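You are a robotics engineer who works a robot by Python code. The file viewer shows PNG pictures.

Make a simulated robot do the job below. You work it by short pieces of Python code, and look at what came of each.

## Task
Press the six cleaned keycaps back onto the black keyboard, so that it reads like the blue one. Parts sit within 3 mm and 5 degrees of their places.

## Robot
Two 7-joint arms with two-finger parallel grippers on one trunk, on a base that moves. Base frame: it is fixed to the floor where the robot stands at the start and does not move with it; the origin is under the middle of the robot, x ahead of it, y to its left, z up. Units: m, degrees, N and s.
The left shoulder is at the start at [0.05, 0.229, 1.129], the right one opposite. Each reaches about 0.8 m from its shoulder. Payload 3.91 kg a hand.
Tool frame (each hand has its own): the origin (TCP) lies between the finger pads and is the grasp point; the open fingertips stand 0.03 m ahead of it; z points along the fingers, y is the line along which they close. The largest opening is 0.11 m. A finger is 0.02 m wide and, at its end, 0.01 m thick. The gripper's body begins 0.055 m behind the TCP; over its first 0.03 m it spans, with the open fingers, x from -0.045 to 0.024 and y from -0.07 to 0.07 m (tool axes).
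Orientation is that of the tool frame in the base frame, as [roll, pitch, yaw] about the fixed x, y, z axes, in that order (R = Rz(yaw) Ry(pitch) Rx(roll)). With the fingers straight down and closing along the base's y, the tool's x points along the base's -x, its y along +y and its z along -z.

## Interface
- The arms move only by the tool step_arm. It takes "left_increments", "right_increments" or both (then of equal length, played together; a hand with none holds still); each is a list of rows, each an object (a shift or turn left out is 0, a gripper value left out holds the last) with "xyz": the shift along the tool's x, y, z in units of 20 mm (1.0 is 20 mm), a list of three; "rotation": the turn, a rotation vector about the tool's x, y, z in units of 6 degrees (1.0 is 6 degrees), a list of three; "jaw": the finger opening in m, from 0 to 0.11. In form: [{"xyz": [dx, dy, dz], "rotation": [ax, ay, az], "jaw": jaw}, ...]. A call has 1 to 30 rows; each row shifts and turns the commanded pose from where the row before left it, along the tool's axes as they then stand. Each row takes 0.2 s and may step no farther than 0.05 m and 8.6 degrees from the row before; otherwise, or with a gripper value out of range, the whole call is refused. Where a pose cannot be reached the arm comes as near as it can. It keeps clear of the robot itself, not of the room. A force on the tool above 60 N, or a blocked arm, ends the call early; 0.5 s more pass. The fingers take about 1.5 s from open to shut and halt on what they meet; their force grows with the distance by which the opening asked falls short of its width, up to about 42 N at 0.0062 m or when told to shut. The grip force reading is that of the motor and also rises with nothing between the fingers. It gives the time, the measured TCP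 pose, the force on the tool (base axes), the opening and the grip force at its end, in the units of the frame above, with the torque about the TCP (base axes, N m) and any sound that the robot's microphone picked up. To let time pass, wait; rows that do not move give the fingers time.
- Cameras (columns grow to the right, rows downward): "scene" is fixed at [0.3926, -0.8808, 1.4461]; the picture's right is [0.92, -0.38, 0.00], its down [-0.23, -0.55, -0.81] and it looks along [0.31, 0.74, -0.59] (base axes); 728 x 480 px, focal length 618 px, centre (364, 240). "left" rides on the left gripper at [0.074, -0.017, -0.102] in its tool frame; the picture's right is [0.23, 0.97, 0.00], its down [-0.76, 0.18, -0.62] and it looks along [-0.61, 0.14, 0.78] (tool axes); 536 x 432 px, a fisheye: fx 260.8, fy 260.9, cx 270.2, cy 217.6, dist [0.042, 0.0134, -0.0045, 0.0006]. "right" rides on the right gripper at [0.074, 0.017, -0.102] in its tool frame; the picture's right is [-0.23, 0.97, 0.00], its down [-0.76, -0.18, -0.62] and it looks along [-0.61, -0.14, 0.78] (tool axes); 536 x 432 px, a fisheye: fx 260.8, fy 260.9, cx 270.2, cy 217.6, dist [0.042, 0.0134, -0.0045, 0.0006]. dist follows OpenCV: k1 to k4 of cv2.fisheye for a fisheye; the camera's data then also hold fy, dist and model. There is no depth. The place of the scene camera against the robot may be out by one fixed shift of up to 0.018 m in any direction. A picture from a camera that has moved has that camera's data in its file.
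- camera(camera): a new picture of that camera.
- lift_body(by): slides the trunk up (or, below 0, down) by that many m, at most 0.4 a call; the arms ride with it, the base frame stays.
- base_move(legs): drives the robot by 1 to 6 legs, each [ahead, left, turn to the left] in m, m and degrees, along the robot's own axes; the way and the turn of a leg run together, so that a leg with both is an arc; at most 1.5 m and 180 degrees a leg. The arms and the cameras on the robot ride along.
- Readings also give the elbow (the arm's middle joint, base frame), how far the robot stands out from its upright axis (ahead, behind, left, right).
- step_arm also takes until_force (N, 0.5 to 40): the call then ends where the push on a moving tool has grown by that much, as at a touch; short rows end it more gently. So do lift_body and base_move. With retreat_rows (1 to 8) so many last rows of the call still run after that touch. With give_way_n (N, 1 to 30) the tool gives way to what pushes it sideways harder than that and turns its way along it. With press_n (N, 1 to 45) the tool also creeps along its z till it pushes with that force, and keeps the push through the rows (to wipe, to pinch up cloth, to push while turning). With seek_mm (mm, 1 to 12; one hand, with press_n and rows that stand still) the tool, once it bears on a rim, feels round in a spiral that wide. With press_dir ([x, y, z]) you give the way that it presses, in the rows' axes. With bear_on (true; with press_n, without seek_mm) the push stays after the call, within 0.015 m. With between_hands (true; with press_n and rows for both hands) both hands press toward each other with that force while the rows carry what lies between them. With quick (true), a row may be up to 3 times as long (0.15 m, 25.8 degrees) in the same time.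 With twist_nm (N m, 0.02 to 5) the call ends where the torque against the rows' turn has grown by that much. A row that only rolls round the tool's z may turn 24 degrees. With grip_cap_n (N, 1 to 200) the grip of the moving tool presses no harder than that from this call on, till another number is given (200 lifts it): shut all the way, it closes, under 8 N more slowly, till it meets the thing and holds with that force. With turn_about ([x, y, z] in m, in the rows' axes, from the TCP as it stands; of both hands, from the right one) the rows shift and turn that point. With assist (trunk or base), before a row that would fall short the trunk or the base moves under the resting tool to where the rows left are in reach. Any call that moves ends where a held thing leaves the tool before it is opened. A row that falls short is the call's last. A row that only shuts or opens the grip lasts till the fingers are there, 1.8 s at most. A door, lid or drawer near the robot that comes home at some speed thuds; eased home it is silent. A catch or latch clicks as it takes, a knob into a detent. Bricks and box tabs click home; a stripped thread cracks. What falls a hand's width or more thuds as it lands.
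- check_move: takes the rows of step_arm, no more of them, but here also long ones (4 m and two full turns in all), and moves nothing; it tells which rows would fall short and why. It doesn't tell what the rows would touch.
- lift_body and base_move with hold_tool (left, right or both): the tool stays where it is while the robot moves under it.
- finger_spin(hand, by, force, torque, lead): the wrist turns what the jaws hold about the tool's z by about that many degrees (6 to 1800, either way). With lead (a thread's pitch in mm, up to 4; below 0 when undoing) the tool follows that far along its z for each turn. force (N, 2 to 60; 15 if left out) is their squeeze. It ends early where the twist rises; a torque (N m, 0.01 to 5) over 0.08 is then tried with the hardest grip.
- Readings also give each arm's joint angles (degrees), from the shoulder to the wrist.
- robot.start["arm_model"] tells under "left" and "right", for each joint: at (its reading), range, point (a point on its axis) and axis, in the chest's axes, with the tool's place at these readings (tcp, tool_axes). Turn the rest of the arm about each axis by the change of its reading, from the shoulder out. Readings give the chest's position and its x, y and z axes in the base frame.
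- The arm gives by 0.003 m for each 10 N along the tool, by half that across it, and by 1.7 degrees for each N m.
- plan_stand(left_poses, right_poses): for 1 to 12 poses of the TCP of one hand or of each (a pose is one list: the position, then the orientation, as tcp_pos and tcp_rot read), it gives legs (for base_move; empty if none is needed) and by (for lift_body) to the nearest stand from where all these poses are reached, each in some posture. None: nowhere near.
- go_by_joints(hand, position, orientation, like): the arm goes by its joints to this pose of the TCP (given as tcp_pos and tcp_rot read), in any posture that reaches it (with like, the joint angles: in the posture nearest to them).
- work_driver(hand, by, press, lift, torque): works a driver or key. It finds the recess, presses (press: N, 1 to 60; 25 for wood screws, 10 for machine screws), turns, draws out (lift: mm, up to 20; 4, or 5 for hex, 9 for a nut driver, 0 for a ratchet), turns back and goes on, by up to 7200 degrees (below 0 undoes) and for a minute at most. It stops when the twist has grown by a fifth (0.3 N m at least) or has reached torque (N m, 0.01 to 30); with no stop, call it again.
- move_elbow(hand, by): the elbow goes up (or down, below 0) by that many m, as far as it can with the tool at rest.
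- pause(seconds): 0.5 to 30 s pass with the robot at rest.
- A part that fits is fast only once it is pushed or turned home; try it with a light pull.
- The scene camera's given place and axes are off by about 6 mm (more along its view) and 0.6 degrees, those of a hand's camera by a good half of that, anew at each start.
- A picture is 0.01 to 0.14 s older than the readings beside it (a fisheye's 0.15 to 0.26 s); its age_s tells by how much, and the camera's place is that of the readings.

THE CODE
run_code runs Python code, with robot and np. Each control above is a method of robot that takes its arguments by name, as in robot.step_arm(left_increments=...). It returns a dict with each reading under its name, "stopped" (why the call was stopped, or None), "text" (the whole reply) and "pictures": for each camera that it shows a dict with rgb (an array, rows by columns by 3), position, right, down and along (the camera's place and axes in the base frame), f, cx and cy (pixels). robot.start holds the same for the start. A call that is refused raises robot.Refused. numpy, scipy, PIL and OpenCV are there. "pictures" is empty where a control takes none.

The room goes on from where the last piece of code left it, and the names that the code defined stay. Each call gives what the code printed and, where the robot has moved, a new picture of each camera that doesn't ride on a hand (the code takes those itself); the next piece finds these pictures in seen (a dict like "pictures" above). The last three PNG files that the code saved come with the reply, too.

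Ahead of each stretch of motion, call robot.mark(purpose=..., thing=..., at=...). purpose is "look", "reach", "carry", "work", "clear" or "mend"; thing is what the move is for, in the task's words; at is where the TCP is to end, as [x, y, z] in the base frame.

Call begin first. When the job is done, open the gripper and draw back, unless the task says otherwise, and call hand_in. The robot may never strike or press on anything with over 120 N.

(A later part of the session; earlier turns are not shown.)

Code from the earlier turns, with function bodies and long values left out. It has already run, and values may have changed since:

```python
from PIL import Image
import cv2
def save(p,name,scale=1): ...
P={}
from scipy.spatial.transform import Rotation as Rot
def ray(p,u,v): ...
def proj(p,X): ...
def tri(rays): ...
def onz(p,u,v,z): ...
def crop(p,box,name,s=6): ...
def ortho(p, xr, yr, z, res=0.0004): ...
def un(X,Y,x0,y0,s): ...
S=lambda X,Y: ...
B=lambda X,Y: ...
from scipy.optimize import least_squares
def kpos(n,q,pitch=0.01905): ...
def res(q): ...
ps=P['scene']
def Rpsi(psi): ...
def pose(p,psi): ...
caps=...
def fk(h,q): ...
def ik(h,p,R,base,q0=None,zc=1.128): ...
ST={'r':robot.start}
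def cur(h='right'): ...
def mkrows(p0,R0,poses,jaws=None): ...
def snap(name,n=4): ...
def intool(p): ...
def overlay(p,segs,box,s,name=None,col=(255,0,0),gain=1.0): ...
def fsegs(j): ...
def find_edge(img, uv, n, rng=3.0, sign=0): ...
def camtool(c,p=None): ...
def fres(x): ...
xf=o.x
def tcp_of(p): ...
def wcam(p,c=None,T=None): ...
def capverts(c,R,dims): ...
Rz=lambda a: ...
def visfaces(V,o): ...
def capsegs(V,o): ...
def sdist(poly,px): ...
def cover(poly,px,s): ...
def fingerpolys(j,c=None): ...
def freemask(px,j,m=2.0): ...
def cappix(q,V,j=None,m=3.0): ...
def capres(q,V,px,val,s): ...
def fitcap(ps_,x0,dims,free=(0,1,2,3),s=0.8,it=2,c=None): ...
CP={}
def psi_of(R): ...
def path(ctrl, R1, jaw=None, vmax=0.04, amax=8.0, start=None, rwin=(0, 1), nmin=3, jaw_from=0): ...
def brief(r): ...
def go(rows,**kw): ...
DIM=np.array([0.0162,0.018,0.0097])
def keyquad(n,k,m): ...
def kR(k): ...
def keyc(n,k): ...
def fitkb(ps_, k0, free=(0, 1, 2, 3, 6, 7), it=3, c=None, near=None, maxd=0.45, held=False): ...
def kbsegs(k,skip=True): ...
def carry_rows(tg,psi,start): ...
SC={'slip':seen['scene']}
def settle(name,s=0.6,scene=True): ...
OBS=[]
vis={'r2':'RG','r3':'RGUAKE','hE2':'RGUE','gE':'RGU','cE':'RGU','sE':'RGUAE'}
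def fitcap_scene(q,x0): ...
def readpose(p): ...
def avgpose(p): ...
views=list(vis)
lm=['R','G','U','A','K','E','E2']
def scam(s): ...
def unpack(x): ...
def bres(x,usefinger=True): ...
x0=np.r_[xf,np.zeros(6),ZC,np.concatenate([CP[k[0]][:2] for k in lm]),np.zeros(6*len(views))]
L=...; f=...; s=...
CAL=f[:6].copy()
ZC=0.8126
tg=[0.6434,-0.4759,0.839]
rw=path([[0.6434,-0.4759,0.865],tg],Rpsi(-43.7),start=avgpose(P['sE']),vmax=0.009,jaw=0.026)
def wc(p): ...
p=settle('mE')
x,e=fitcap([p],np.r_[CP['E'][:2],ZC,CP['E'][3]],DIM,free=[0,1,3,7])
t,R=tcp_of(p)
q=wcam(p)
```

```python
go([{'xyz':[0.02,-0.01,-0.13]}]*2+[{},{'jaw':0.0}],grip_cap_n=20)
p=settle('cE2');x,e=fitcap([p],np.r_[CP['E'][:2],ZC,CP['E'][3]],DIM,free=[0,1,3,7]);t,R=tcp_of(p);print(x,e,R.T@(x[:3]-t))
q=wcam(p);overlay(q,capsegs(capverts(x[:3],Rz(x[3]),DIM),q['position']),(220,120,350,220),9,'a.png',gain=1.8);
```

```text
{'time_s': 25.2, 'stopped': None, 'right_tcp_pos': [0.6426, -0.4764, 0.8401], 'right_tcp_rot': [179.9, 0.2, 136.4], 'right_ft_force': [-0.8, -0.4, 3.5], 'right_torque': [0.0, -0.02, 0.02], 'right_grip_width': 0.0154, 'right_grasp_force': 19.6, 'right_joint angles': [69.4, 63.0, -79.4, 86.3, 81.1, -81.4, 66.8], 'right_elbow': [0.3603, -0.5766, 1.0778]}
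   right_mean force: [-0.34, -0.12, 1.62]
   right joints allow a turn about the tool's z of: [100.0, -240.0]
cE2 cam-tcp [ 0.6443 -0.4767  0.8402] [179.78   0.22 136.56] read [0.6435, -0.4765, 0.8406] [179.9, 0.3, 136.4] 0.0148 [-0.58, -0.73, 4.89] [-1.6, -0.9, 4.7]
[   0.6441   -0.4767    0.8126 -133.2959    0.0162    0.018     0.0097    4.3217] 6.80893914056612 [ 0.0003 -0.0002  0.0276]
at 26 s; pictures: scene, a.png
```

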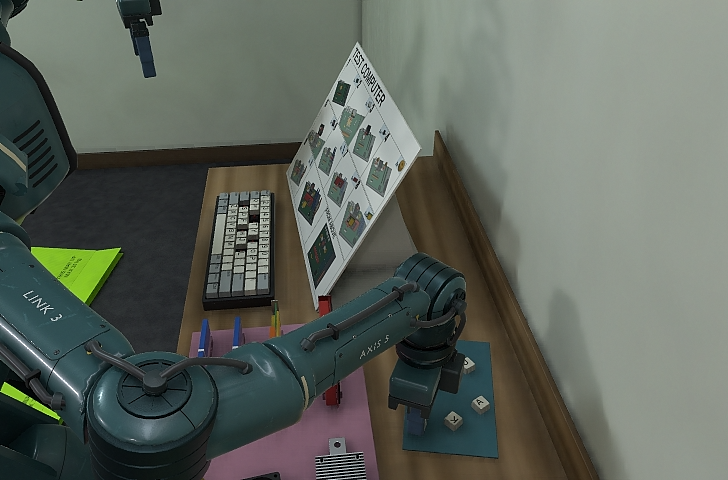

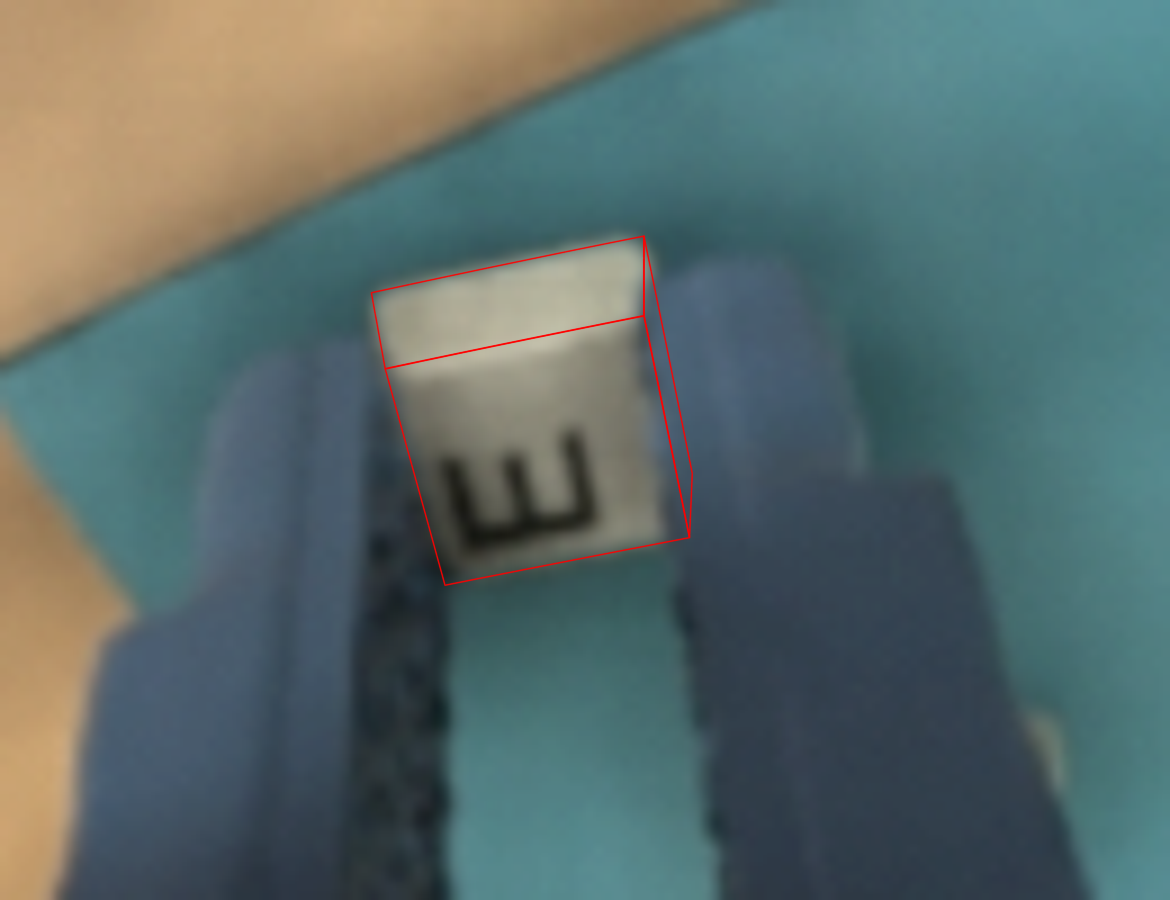

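```python
go([{'jaw':0.022}]+[{'xyz':[0,0,0.115]}]*2+[{}])
go([{'jaw':0.0}],grip_cap_n=3)
def show_held(p,name='a.png',z=0.022,x=0,y=0):
    q=camtool(CAL,p);return overlay(q,capsegs(capverts(np.array([x,y,z]),np.diag([1,-1,-1.]),DIM),q['position']),(235,125,325,205),9,name,gain=1.8)
p=settle('cE3',0.8);brief(ST['r']);show_held(p);
```

```text
{'time_s': 27.6, 'stopped': None, 'right_tcp_pos': [0.6426, -0.475, 0.8344], 'right_tcp_rot': [179.9, 0.3, 136.4], 'right_ft_force': [-0.2, -0.5, -0.1], 'right_torque': [-0.04, -0.01, 0.0], 'right_grip_width': 0.0225, 'right_grasp_force': 0.1, 'right_joint angles': [68.8, 62.8, -79.5, 86.3, 80.7, -80.7, 67.0], 'right_elbow': [0.3641, -0.5727, 1.0736]}
   right joints allow a turn about the tool's z of: [100.0, -240.0]
{'time_s': 28.8, 'stopped': None, 'right_tcp_pos': [0.6428, -0.4753, 0.8339], 'right_tcp_rot': [180.0, 0.0, 136.6], 'right_ft_force': [0.6, -0.2, 0.5], 'right_torque': [0.02, -0.02, -0.02], 'right_grip_width': 0.0097, 'right_grasp_force': 3.5, 'right_joint angles': [68.7, 62.6, -79.5, 85.8, 81.0, -80.9, 66.6], 'right_elbow': [0.3621, -0.5721, 1.0728]}
   right_mean force: [-0.12, -0.17, 0.24]
   right joints allow a turn about the tool's z of: [100.0, -240.0]
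cE3 cam-tcp [ 0.643  -0.4761  0.8333] [-179.97   -0.1   136.54] read [0.6428, -0.4753, 0.8339] [180.0, 0.0, 136.6] 0.0097 [0.09, -0.1, 0.1] [-0.6, -0.2, -0.1]
{'time_s': 29.6, 'stopped': None, 'right_tcp_pos': [0.6428, -0.4753, 0.8339], 'right_tcp_rot': [180.0, 0.0, 136.6], 'right_ft_force': [-0.6, -0.2, -0.1], 'right_torque': [-0.01, 0.03, -0.01], 'right_grip_width': 0.0097, 'right_grasp_force': 4.1, 'right_joint angles': [68.7, 62.6, -79.5, 85.8, 81.0, -80.9, 66.6], 'right_elbow': [0.3625, -0.5747, 1.074]}
   right_mean force: [0.09, -0.1, 0.1]
at 30 s; pictures: scene, a.png
```

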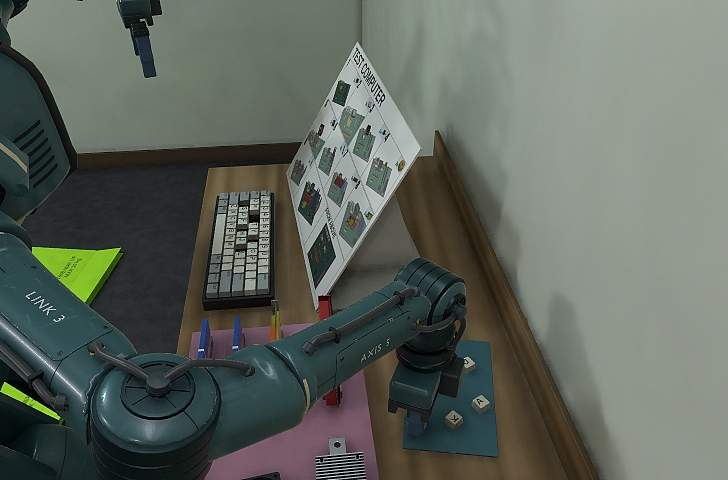

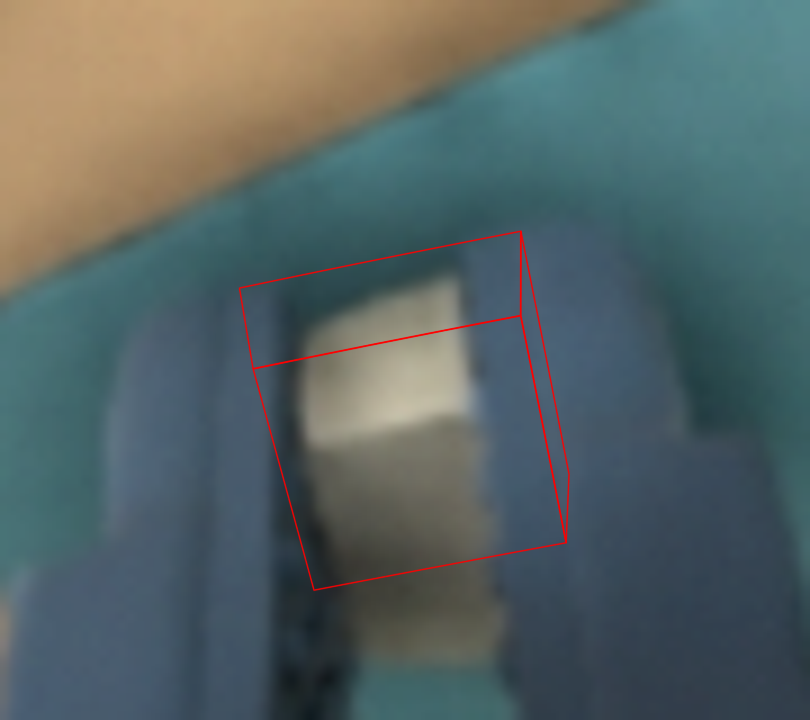

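```python
def shift(a,b,box):
    A=cv2.cvtColor(a['rgb'],cv2.COLOR_RGB2GRAY).astype(np.float32)[box[1]:box[3],box[0]:box[2]];B_=cv2.cvtColor(b['rgb'],cv2.COLOR_RGB2GRAY).astype(np.float32)[box[1]:box[3],box[0]:box[2]]
    w=np.eye(2,3,dtype=np.float32);cc,w=cv2.findTransformECC(A,B_,w,cv2.MOTION_TRANSLATION,(3,100,1e-6),None,3);return w[:,2],round(cc,3)
for n in ['sE','gE2','mE','cE2','cE3']:
    print(n,shift(ps,SC[n],(440,405,468,436)),shift(ps,SC[n],(467,390,494,420)),shift(ps,SC[n],(485,445,510,468)))
ims=[overlay(P[n],[],(235,125,325,215),5,gain=2.2) for n in ['gE','cE','gE2','mE','cE2','cE3']]
Image.fromarray(np.vstack([np.hstack(ims[:3]),np.hstack(ims[3:])])).save('a.png')
ims=[overlay(SC[n],[],(392,395,442,455),9,gain=1.8) for n in ['mE','cE2','cE3']]
Image.fromarray(np.hstack(ims)).save('b.png');save(P['cE3'],'c.png',2)
```

```text
sE (array([0.0009, 0.1273], dtype=float32), 0.987) (array([0.1261, 0.0099], dtype=float32), 0.992) (array([-0.5695, -0.0407], dtype=float32), 0.982)
gE2 (array([ 0.2102, -0.0048], dtype=float32), 0.966) (array([0.146, 0.006], dtype=float32), 0.99) (array([-0.5383, -0.0456], dtype=float32), 0.989)
mE (array([0.236 , 0.0166], dtype=float32), 0.961) (array([0.1704, 0.0115], dtype=float32), 0.99) (array([-0.5141,  0.0462], dtype=float32), 0.982)
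cE2 (array([ 0.3285, -0.0837], dtype=float32), 0.942) (array([ 0.1701, -0.0035], dtype=float32), 0.989) (array([-0.5496,  0.0646], dtype=float32), 0.982)
cE3 (array([ 0.5883, -0.9299], dtype=float32), 0.936) (array([ 0.3336, -0.7892], dtype=float32), 0.981) (array([-0.797 , -0.9206], dtype=float32), 0.982)
at 30 s; pictures: a.png, b.png, c.png
```

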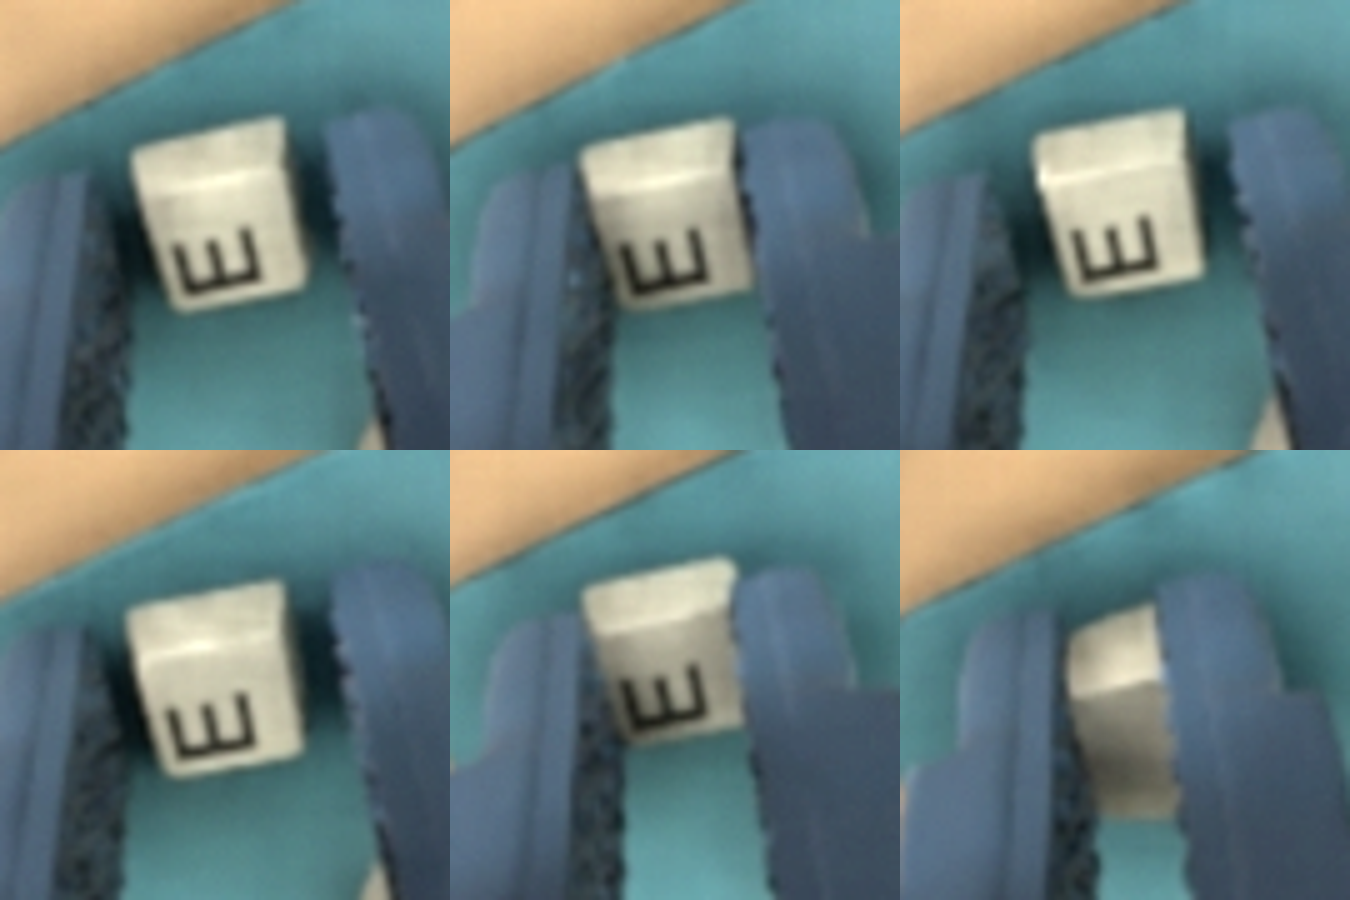

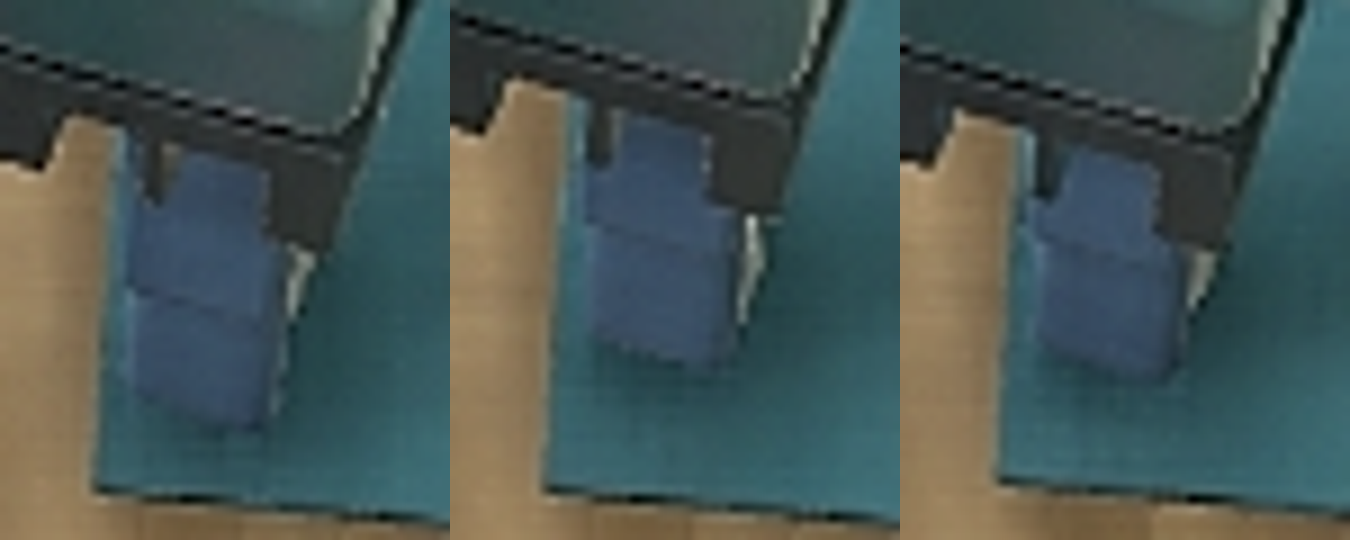

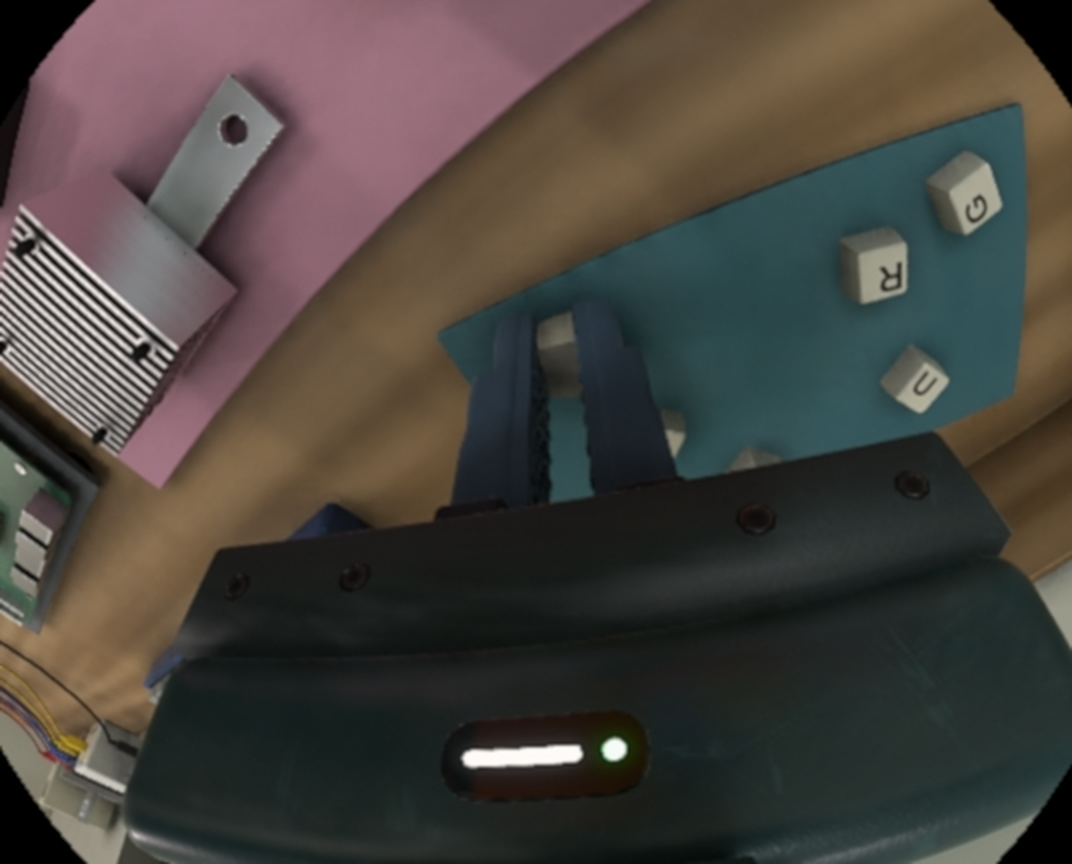

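```python
robot.mark(purpose='mend',thing='keycap E',at=[0.657,-0.461,0.845])
go([{'jaw':0.015}])
p=settle('o1',0.5);show_held(p);overlay(SC['o1'],[],(385,380,470,460),10,'b.png',gain=1.5);
```

```text
{'time_s': 30.2, 'stopped': None, 'right_tcp_pos': [0.6428, -0.4753, 0.834], 'right_tcp_rot': [180.0, 0.0, 136.6], 'right_ft_force': [-0.7, -0.1, -0.5], 'right_torque': [-0.02, -0.02, -0.02], 'right_grip_width': 0.0147, 'right_grasp_force': 0.2, 'right_joint angles': [68.7, 62.6, -79.5, 85.8, 81.0, -80.9, 66.6], 'right_elbow': [0.3625, -0.5747, 1.074]}
   right_mean force: [-0.24, 0.0, 0.05]
   right joints allow a turn about the tool's z of: [100.0, -240.0]
o1 cam-tcp [ 0.643  -0.4762  0.8333] [-179.97   -0.1   136.53] read [0.6428, -0.4754, 0.834] [180.0, 0.0, 136.6] 0.0147 [0.72, -0.14, 0.04] [1.0, 1.0, -0.4]
at 31 s; pictures: scene, a.png, b.png
```

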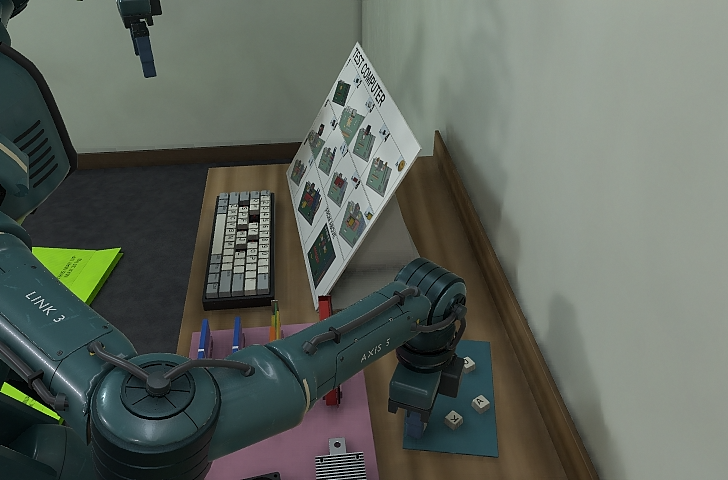

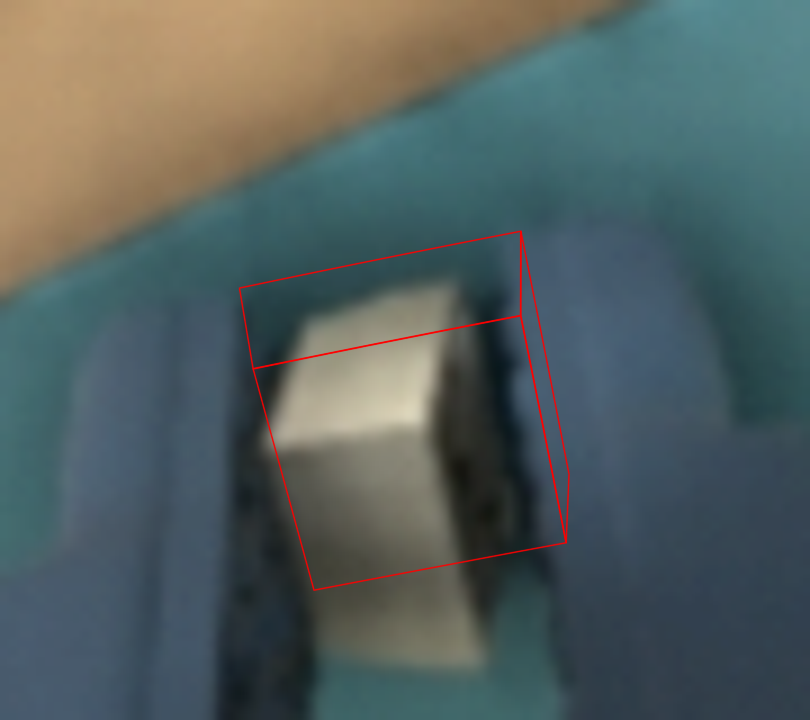

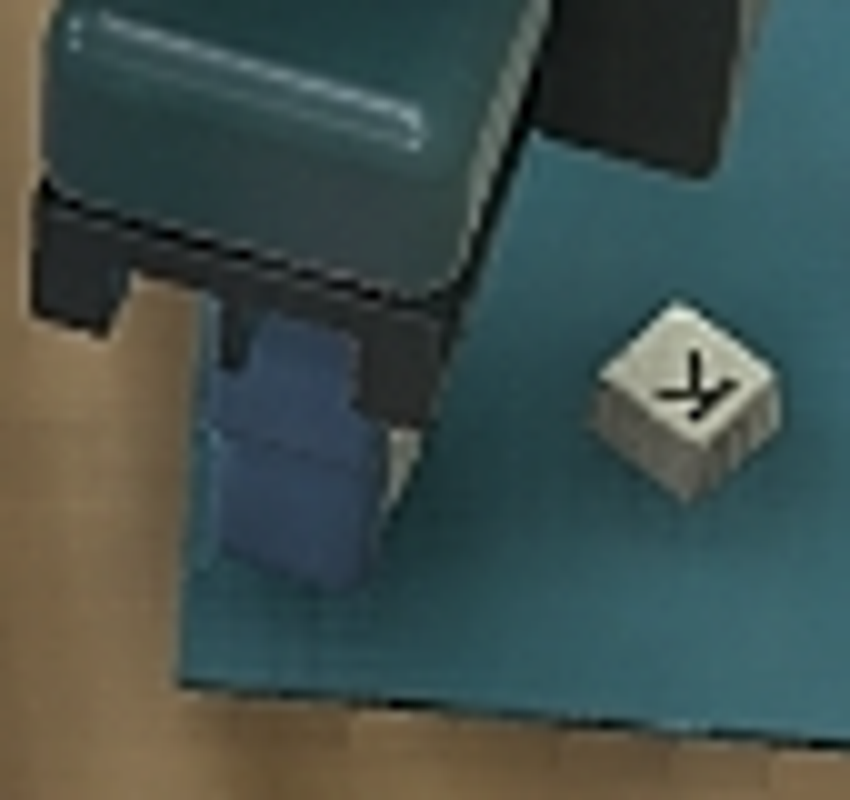

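```python
q=camtool(CAL,P['o1'])
# cap frame: z up through its top; on its side z = -y of the tool
def sideR(a): return Rot.from_rotvec(a).as_matrix()@np.array([[1,0,0],[0,0,-1],[0,1,0.]])
pts={0:(303,318),4:(460,278),3:(268,447),7:(428,422),2:(315,655),6:(488,670)}
def f(x):
    V=capverts(x[:3],sideR(x[3:6]),x[6:9]);return np.r_[np.concatenate([(proj(q,V[i])[0]-un(*uv,235,125,9))/0.4 for i,uv in pts.items()]),(V[[4,5],2]-0.0308)/0.0004]
o=least_squares(f,np.r_[-0.003,-0.005,0.022,0,0,0,DIM],x_scale=1e-3);x=o.x;print(x[:3]*1e3,np.degrees(x[3:6]),x[6:]*1e3,o.fun.round(1));V=capverts(x[:3],sideR(x[3:6]),x[6:9]);print(V*1e3)
overlay(q,capsegs(V,q['position']),(235,125,325,215),9,'a.png',gain=2.5);
```

```text
[-1.5358 -6.7565 23.6301] [-8.5889  0.7063  0.9494] [15.2225 17.5884 10.22  ] [ 0.1  0.6  0.2 -0.4 -1.  -0.1  0.9 -0.1  1.1  0.2 -1.2 -0.2 -0.3  0.3]
[[  6.1578  -5.5005  31.0525]
 [ -9.0614  -5.7378  31.2583]
 [ -9.2295  -8.0126  16.2077]
 [  5.9898  -7.7753  16.0019]
 [  7.1755   4.7986  30.681 ]
 [-10.4092   4.5245  30.9188]
 [-10.6034   1.8962  13.5289]
 [  6.9813   2.1703  13.2911]]
at 31 s; pictures: a.png
```

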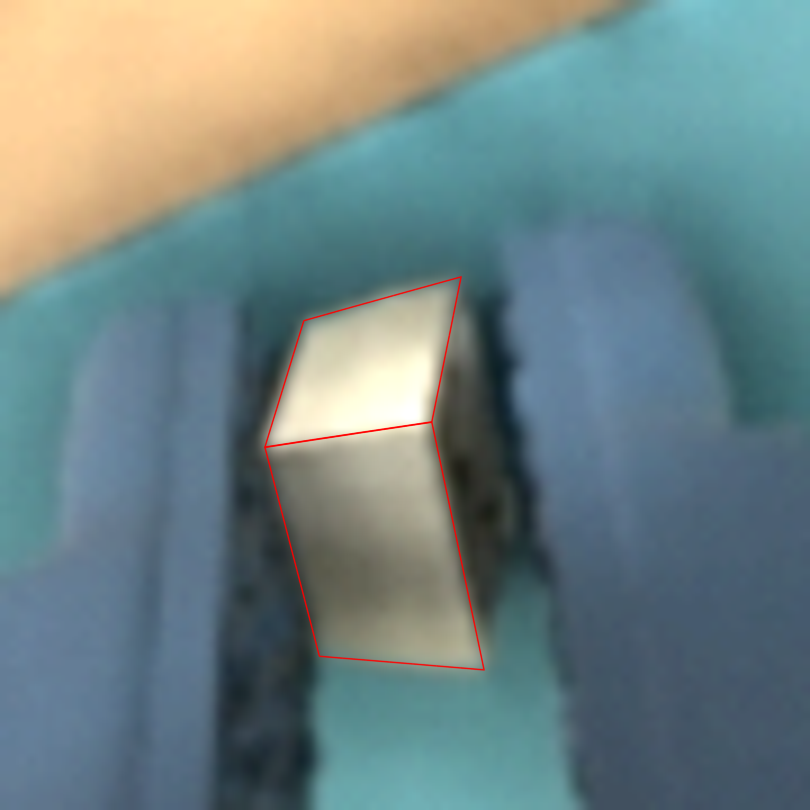

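```python
mm=lambda x,y,z:[x/20,y/20,z/20]
go([{'xyz':mm(-0.5,1.0,-2.4),'jaw':0.028},{'xyz':mm(-0.5,2,-2.4)},{'xyz':mm(-0.5,2.3,-2.2)}]+[{'xyz':mm(0,1.2,-1.2)}]*4+[{'xyz':mm(0,1.4,-0.35)}]*6)
p=settle('o2',0.6);overlay(p,[],(200,100,360,230),7,'a.png',gain=1.5);overlay(SC['o2'],[],(385,380,470,460),10,'b.png',gain=1.5);
```

```text
{'time_s': 33.6, 'stopped': None, 'right_tcp_pos': [0.6573, -0.4639, 0.8473], 'right_tcp_rot': [180.0, 0.0, 136.6], 'right_ft_force': [0.5, -0.7, -0.2], 'right_torque': [-0.01, 0.01, 0.0], 'right_grip_width': 0.0278, 'right_grasp_force': 0.1, 'right_joint angles': [70.4, 59.9, -78.7, 84.1, 81.0, -83.4, 67.3], 'right_elbow': [0.3752, -0.5661, 1.0754]}
   right joints allow a turn about the tool's z of: [100.0, -240.0]
o2 cam-tcp [ 0.6581 -0.463   0.847 ] [-179.99   -0.01  136.55] read [0.6573, -0.4639, 0.8473] [180.0, 0.0, 136.6] 0.0278 [-0.1, -0.23, 0.21] [0.0, 0.2, -0.7]
at 34 s; pictures: scene, a.png, b.png
```

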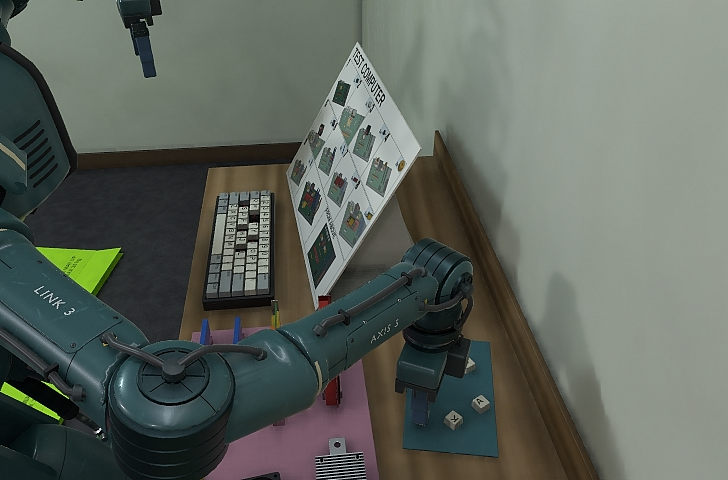

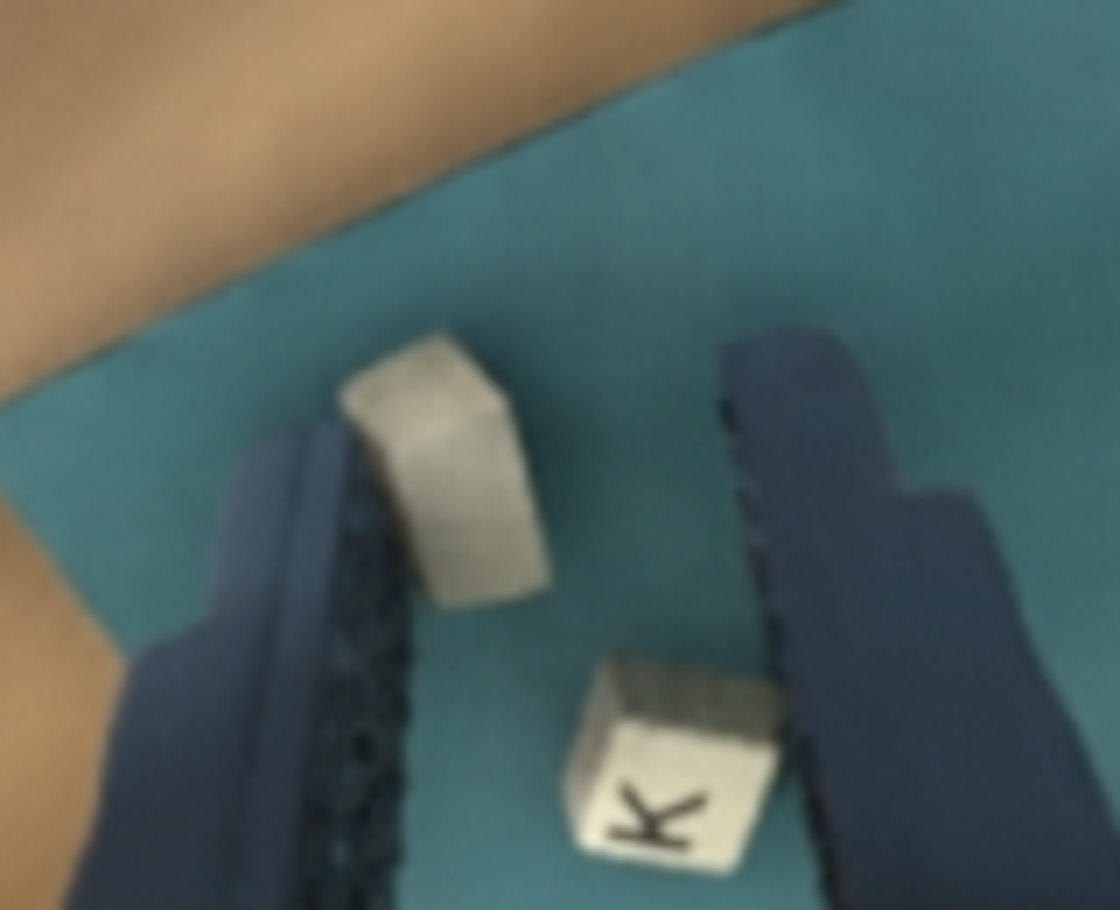

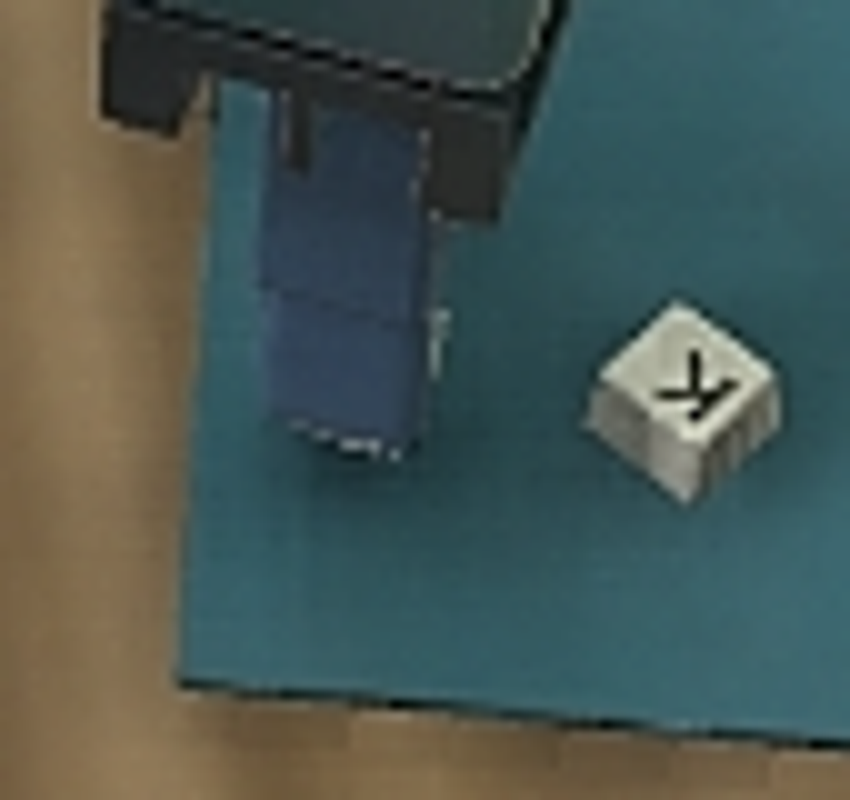

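```python
go([{'xyz':mm(0,1.7,-0.4)}]*3)
p=settle('o3',0.6);overlay(p,[],(200,100,360,230),7,'a.png',gain=1.5);overlay(SC['o3'],[],(385,380,470,460),10,'b.png',gain=1.5);
```

```text
{'time_s': 35.1, 'stopped': None, 'right_tcp_pos': [0.6606, -0.4601, 0.8481], 'right_tcp_rot': [180.0, 0.0, 136.6], 'right_ft_force': [0.1, -0.5, 0.2], 'right_torque': [0.01, 0.01, -0.02], 'right_grip_width': 0.0278, 'right_grasp_force': 0.0, 'right_joint angles': [70.7, 59.1, -78.6, 83.4, 80.9, -83.7, 67.5], 'right_elbow': [0.3812, -0.5647, 1.075]}
   right joints allow a turn about the tool's z of: [100.0, -240.0]
o3 cam-tcp [ 0.6614 -0.4607  0.849 ] [-179.88   -0.02  136.48] read [0.6604, -0.4599, 0.8479] [180.0, 0.0, 136.6] 0.0278 [-0.07, -0.09, -0.06] [-0.2, 0.2, -0.5]
at 36 s; pictures: scene, a.png, b.png
```

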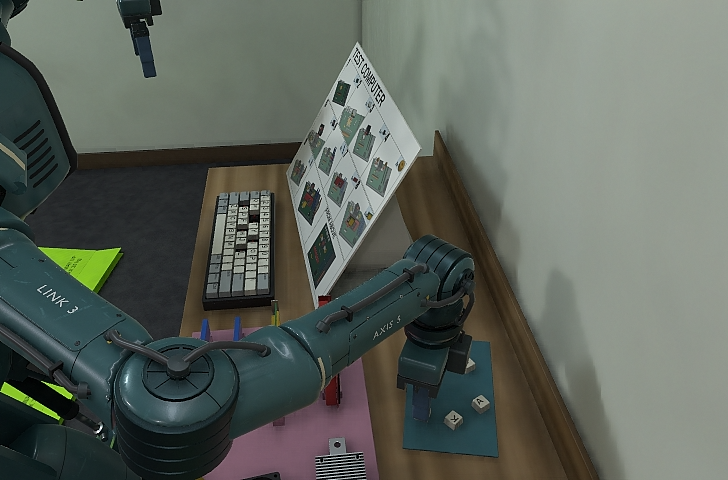

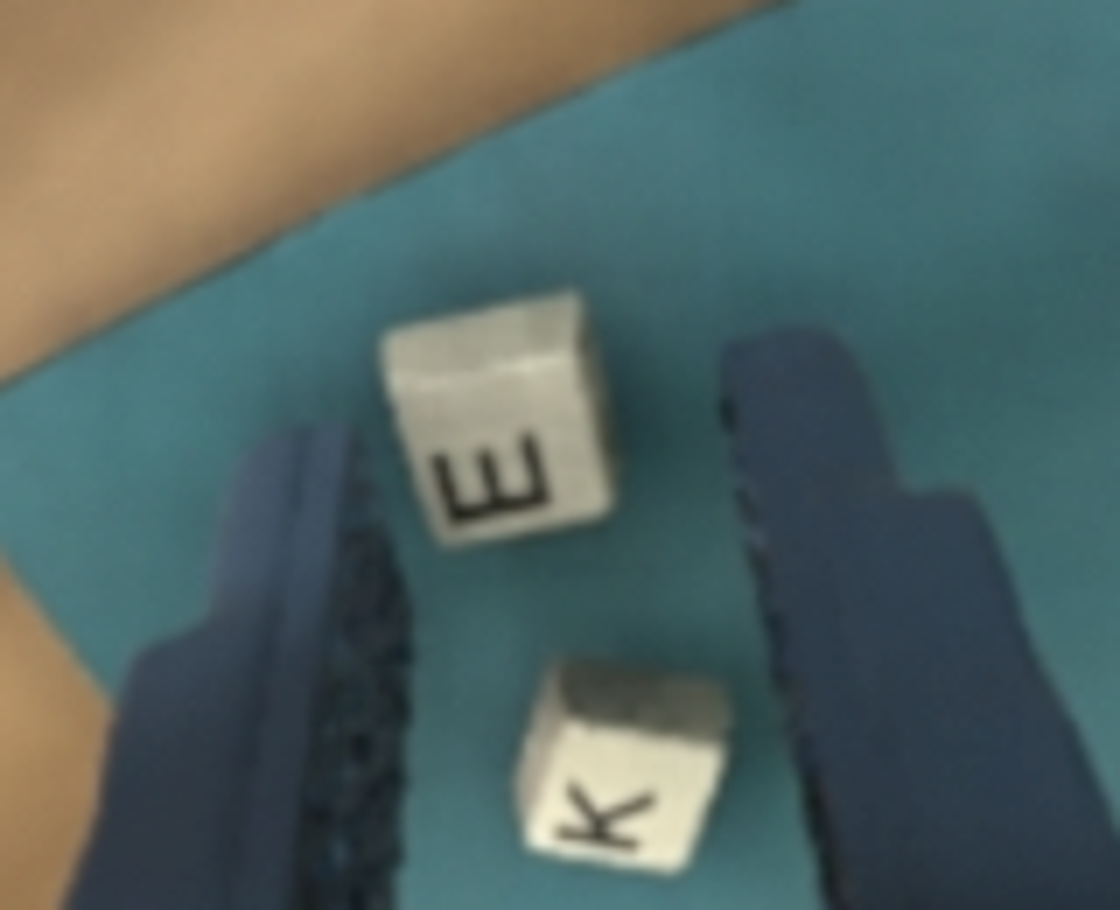

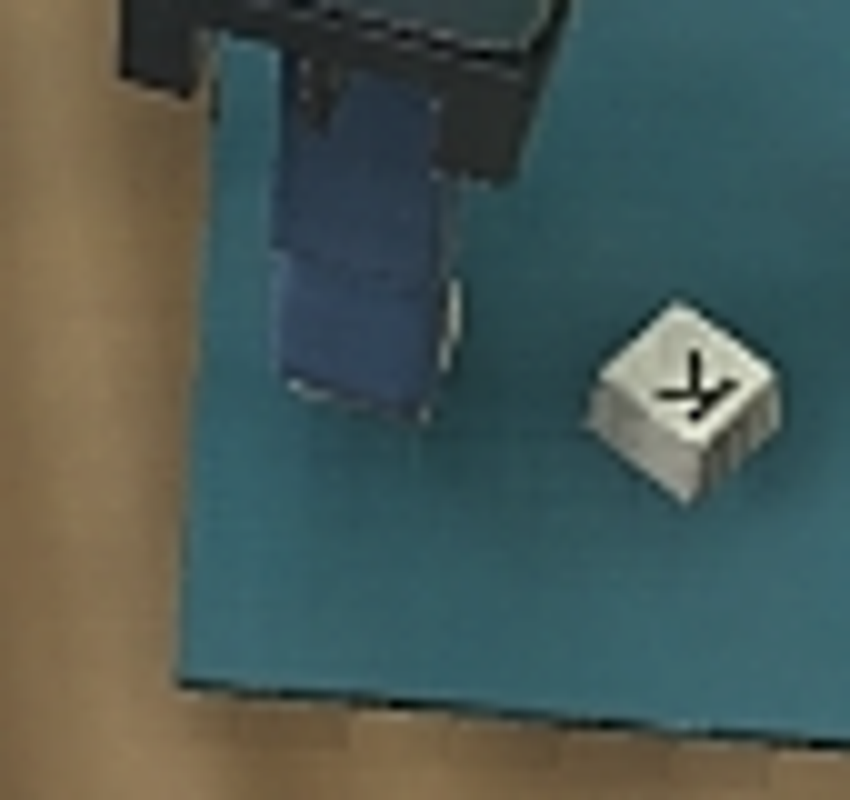

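```python
DIM=np.array([0.0159,0.018,0.0099])
def cap_in_tool(p,k,guess=None,zc=ZC):
    g=CP[k][:4].copy() if guess is None else guess;g[2]=zc+(tcp_of(p)[0][2]-avgpose(p)[0][2])
    x,e=fitcap([p],g,DIM,free=[0,1,3],s=1.0,it=3);t,R=tcp_of(p);return R.T@(x[:3]-t),x[3]-psi_of(R),x,e
p=P['o3'];g=np.r_[onz(wcam(p),*un(510,450,200,100,7),ZC),-133.5]
d,a,x,e=cap_in_tool(p,'E',g);print(d,a,x,e);CP['E'][:4]=x[:4]
dz=(d[2]-0.0225)*1e3
go([{'xyz':mm(d[0]*500,(d[1]+0.0003)*500,0.5),'rotation':[0,0,-(a+90)/12]}]*2+[{'xyz':mm(0,0,(dz-1)*w),'jaw':0.024} for w in (0.3,0.35,0.25,0.1)])
p=settle('g4',0.5);d,a,x,e=cap_in_tool(p,'E');print(d,a,x,e);show_held(p,z=0.0225);
```

```text
[ 0.0009 -0.0047  0.0359] -89.61902967260397 [   0.6575   -0.4635    0.8132 -133.1374    0.0159    0.018     0.0099    1.    ] 6.06348010440764
{'time_s': 37.2, 'stopped': None, 'right_tcp_pos': [0.6583, -0.4629, 0.8356], 'right_tcp_rot': [180.0, 0.0, 136.6], 'right_ft_force': [0.2, -0.2, -0.5], 'right_torque': [-0.01, 0.04, -0.02], 'right_grip_width': 0.024, 'right_grasp_force': 0.1, 'right_joint angles': [69.2, 59.2, -78.8, 83.2, 80.4, -82.1, 67.3], 'right_elbow': [0.3793, -0.5634, 1.0718]}
   right joints allow a turn about the tool's z of: [100.0, -240.0]
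g4 cam-tcp [ 0.6592 -0.4621  0.8352] [-179.97   -0.07  136.6 ] read [0.6582, -0.4627, 0.8356] [180.0, 0.0, 136.6] 0.024 [-0.11, -0.49, -0.06] [-0.3, -0.8, -1.1]
[ 0.0002 -0.0012  0.0228] -89.33096882449608 [   0.6582   -0.4627    0.8124 -132.7297    0.0159    0.018     0.0099    1.    ] 6.227403120161892
at 38 s; pictures: scene, a.png
```

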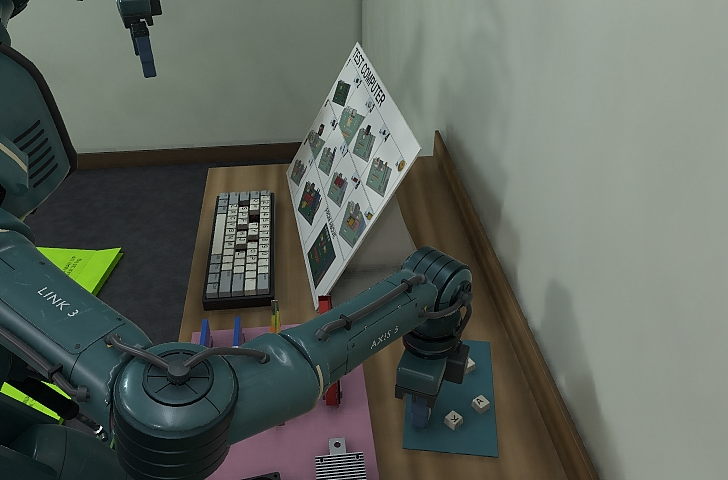

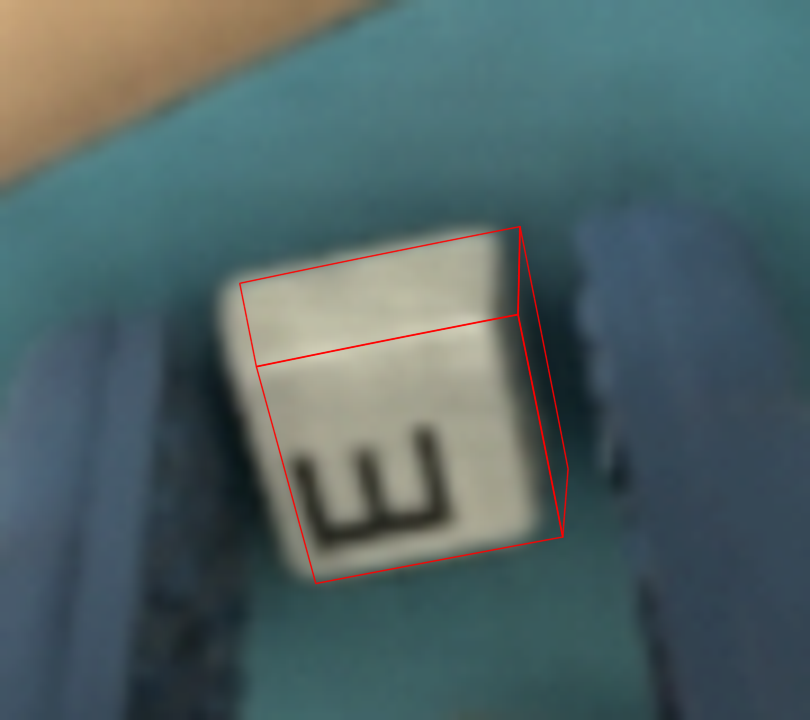

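```python
go([{'xyz':mm(0,-0.9,0)},{'jaw':0.020},{'jaw':0.0164}],grip_cap_n=200)
p=settle('c4',0.6);print(ST['r']['right_grasp_force']);d,a,x,e=cap_in_tool(p,'E');print(d,a,x,e);show_held(p,z=0.0225);
```

```text
{'time_s': 38.7, 'stopped': None, 'right_tcp_pos': [0.6572, -0.4636, 0.8359], 'right_tcp_rot': [180.0, 0.1, 136.6], 'right_ft_force': [-0.6, -0.5, 0.7], 'right_torque': [0.03, 0.01, 0.02], 'right_grip_width': 0.0174, 'right_grasp_force': 12.1, 'right_joint angles': [69.1, 59.5, -78.7, 83.6, 80.4, -82.0, 67.4], 'right_elbow': [0.377, -0.5656, 1.0699]}
   right_mean force: [0.14, 0.38, 0.16]
   right joints allow a turn about the tool's z of: [100.0, -240.0]
c4 cam-tcp [ 0.6555 -0.4641  0.8359] [179.88  -0.15 136.62] read [0.6572, -0.4639, 0.8358] [179.8, 0.0, 136.7] 0.0174 [0.25, 0.42, 1.41] [0.0, 0.7, 2.6]
8.7
[-0.0004  0.0029  0.0232] -84.00422580411853 [   0.6578   -0.4623    0.8126 -127.3863    0.0159    0.018     0.0099    1.    ] 10.07141760941784
at 39 s; pictures: scene, a.png
```

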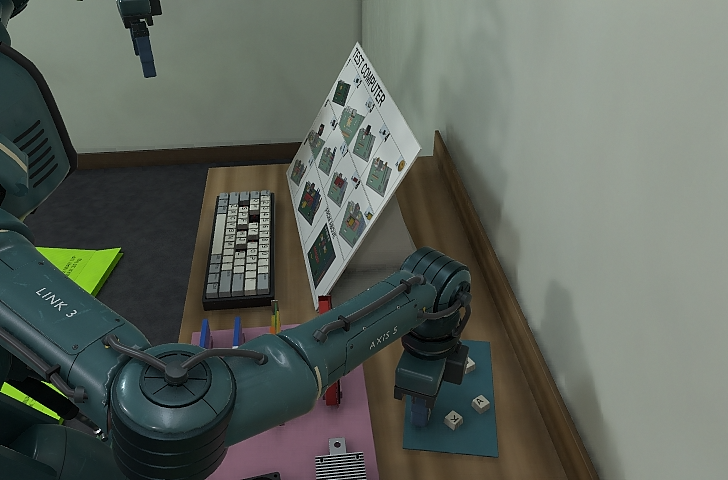

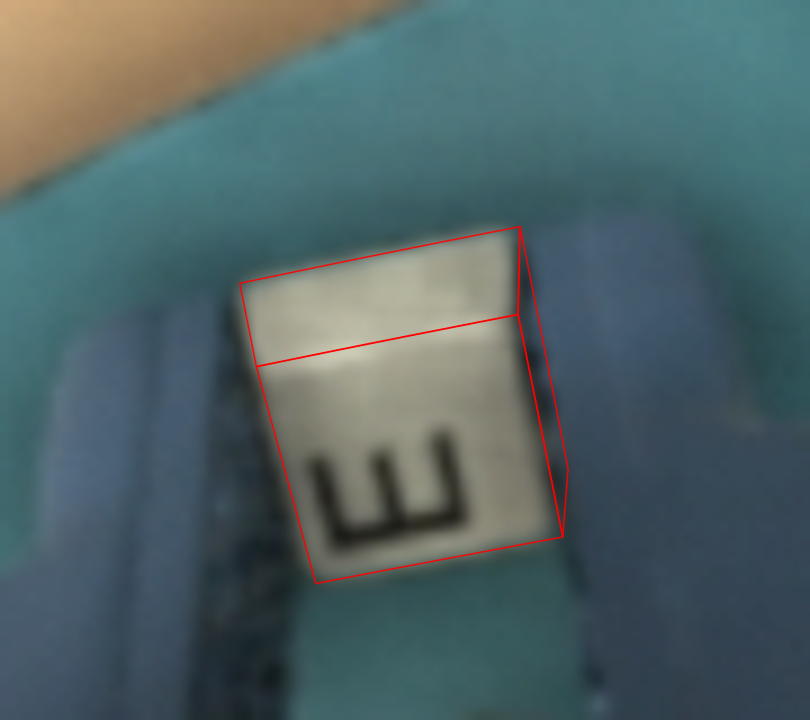

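```python
go([{'xyz':mm(0,0,-1.0)}]*4)
p=snap('l1');a=show_held(p,None,z=0.0225)
p=settle('l2',0.6);print(ST['r']['right_grasp_force']);b=show_held(p,None,z=0.0225);Image.fromarray(np.hstack([a,b])).save('a.png')
overlay(SC['l2'],[],(385,380,470,460),10,'b.png',gain=1.5);
```

```text
{'time_s': 40.4, 'stopped': None, 'right_tcp_pos': [0.6571, -0.4625, 0.8387], 'right_tcp_rot': [180.0, -0.1, 136.6], 'right_ft_force': [-0.7, 0.2, -0.5], 'right_torque': [0.02, 0.01, 0.05], 'right_grip_width': 0.0174, 'right_grasp_force': 8.5, 'right_joint angles': [69.4, 59.6, -78.5, 83.6, 80.5, -82.5, 67.2], 'right_elbow': [0.3782, -0.5659, 1.0713]}
   right joints allow a turn about the tool's z of: [100.0, -240.0]
l2 cam-tcp [ 0.6581 -0.4636  0.8392] [179.93  -0.09 136.54] read [0.6572, -0.4623, 0.8387] [180.0, 0.0, 136.6] 0.0174 [-0.45, -0.17, 0.0] [-0.4, 0.4, -0.5]
8.7
at 41 s; pictures: scene, a.png, b.png
```

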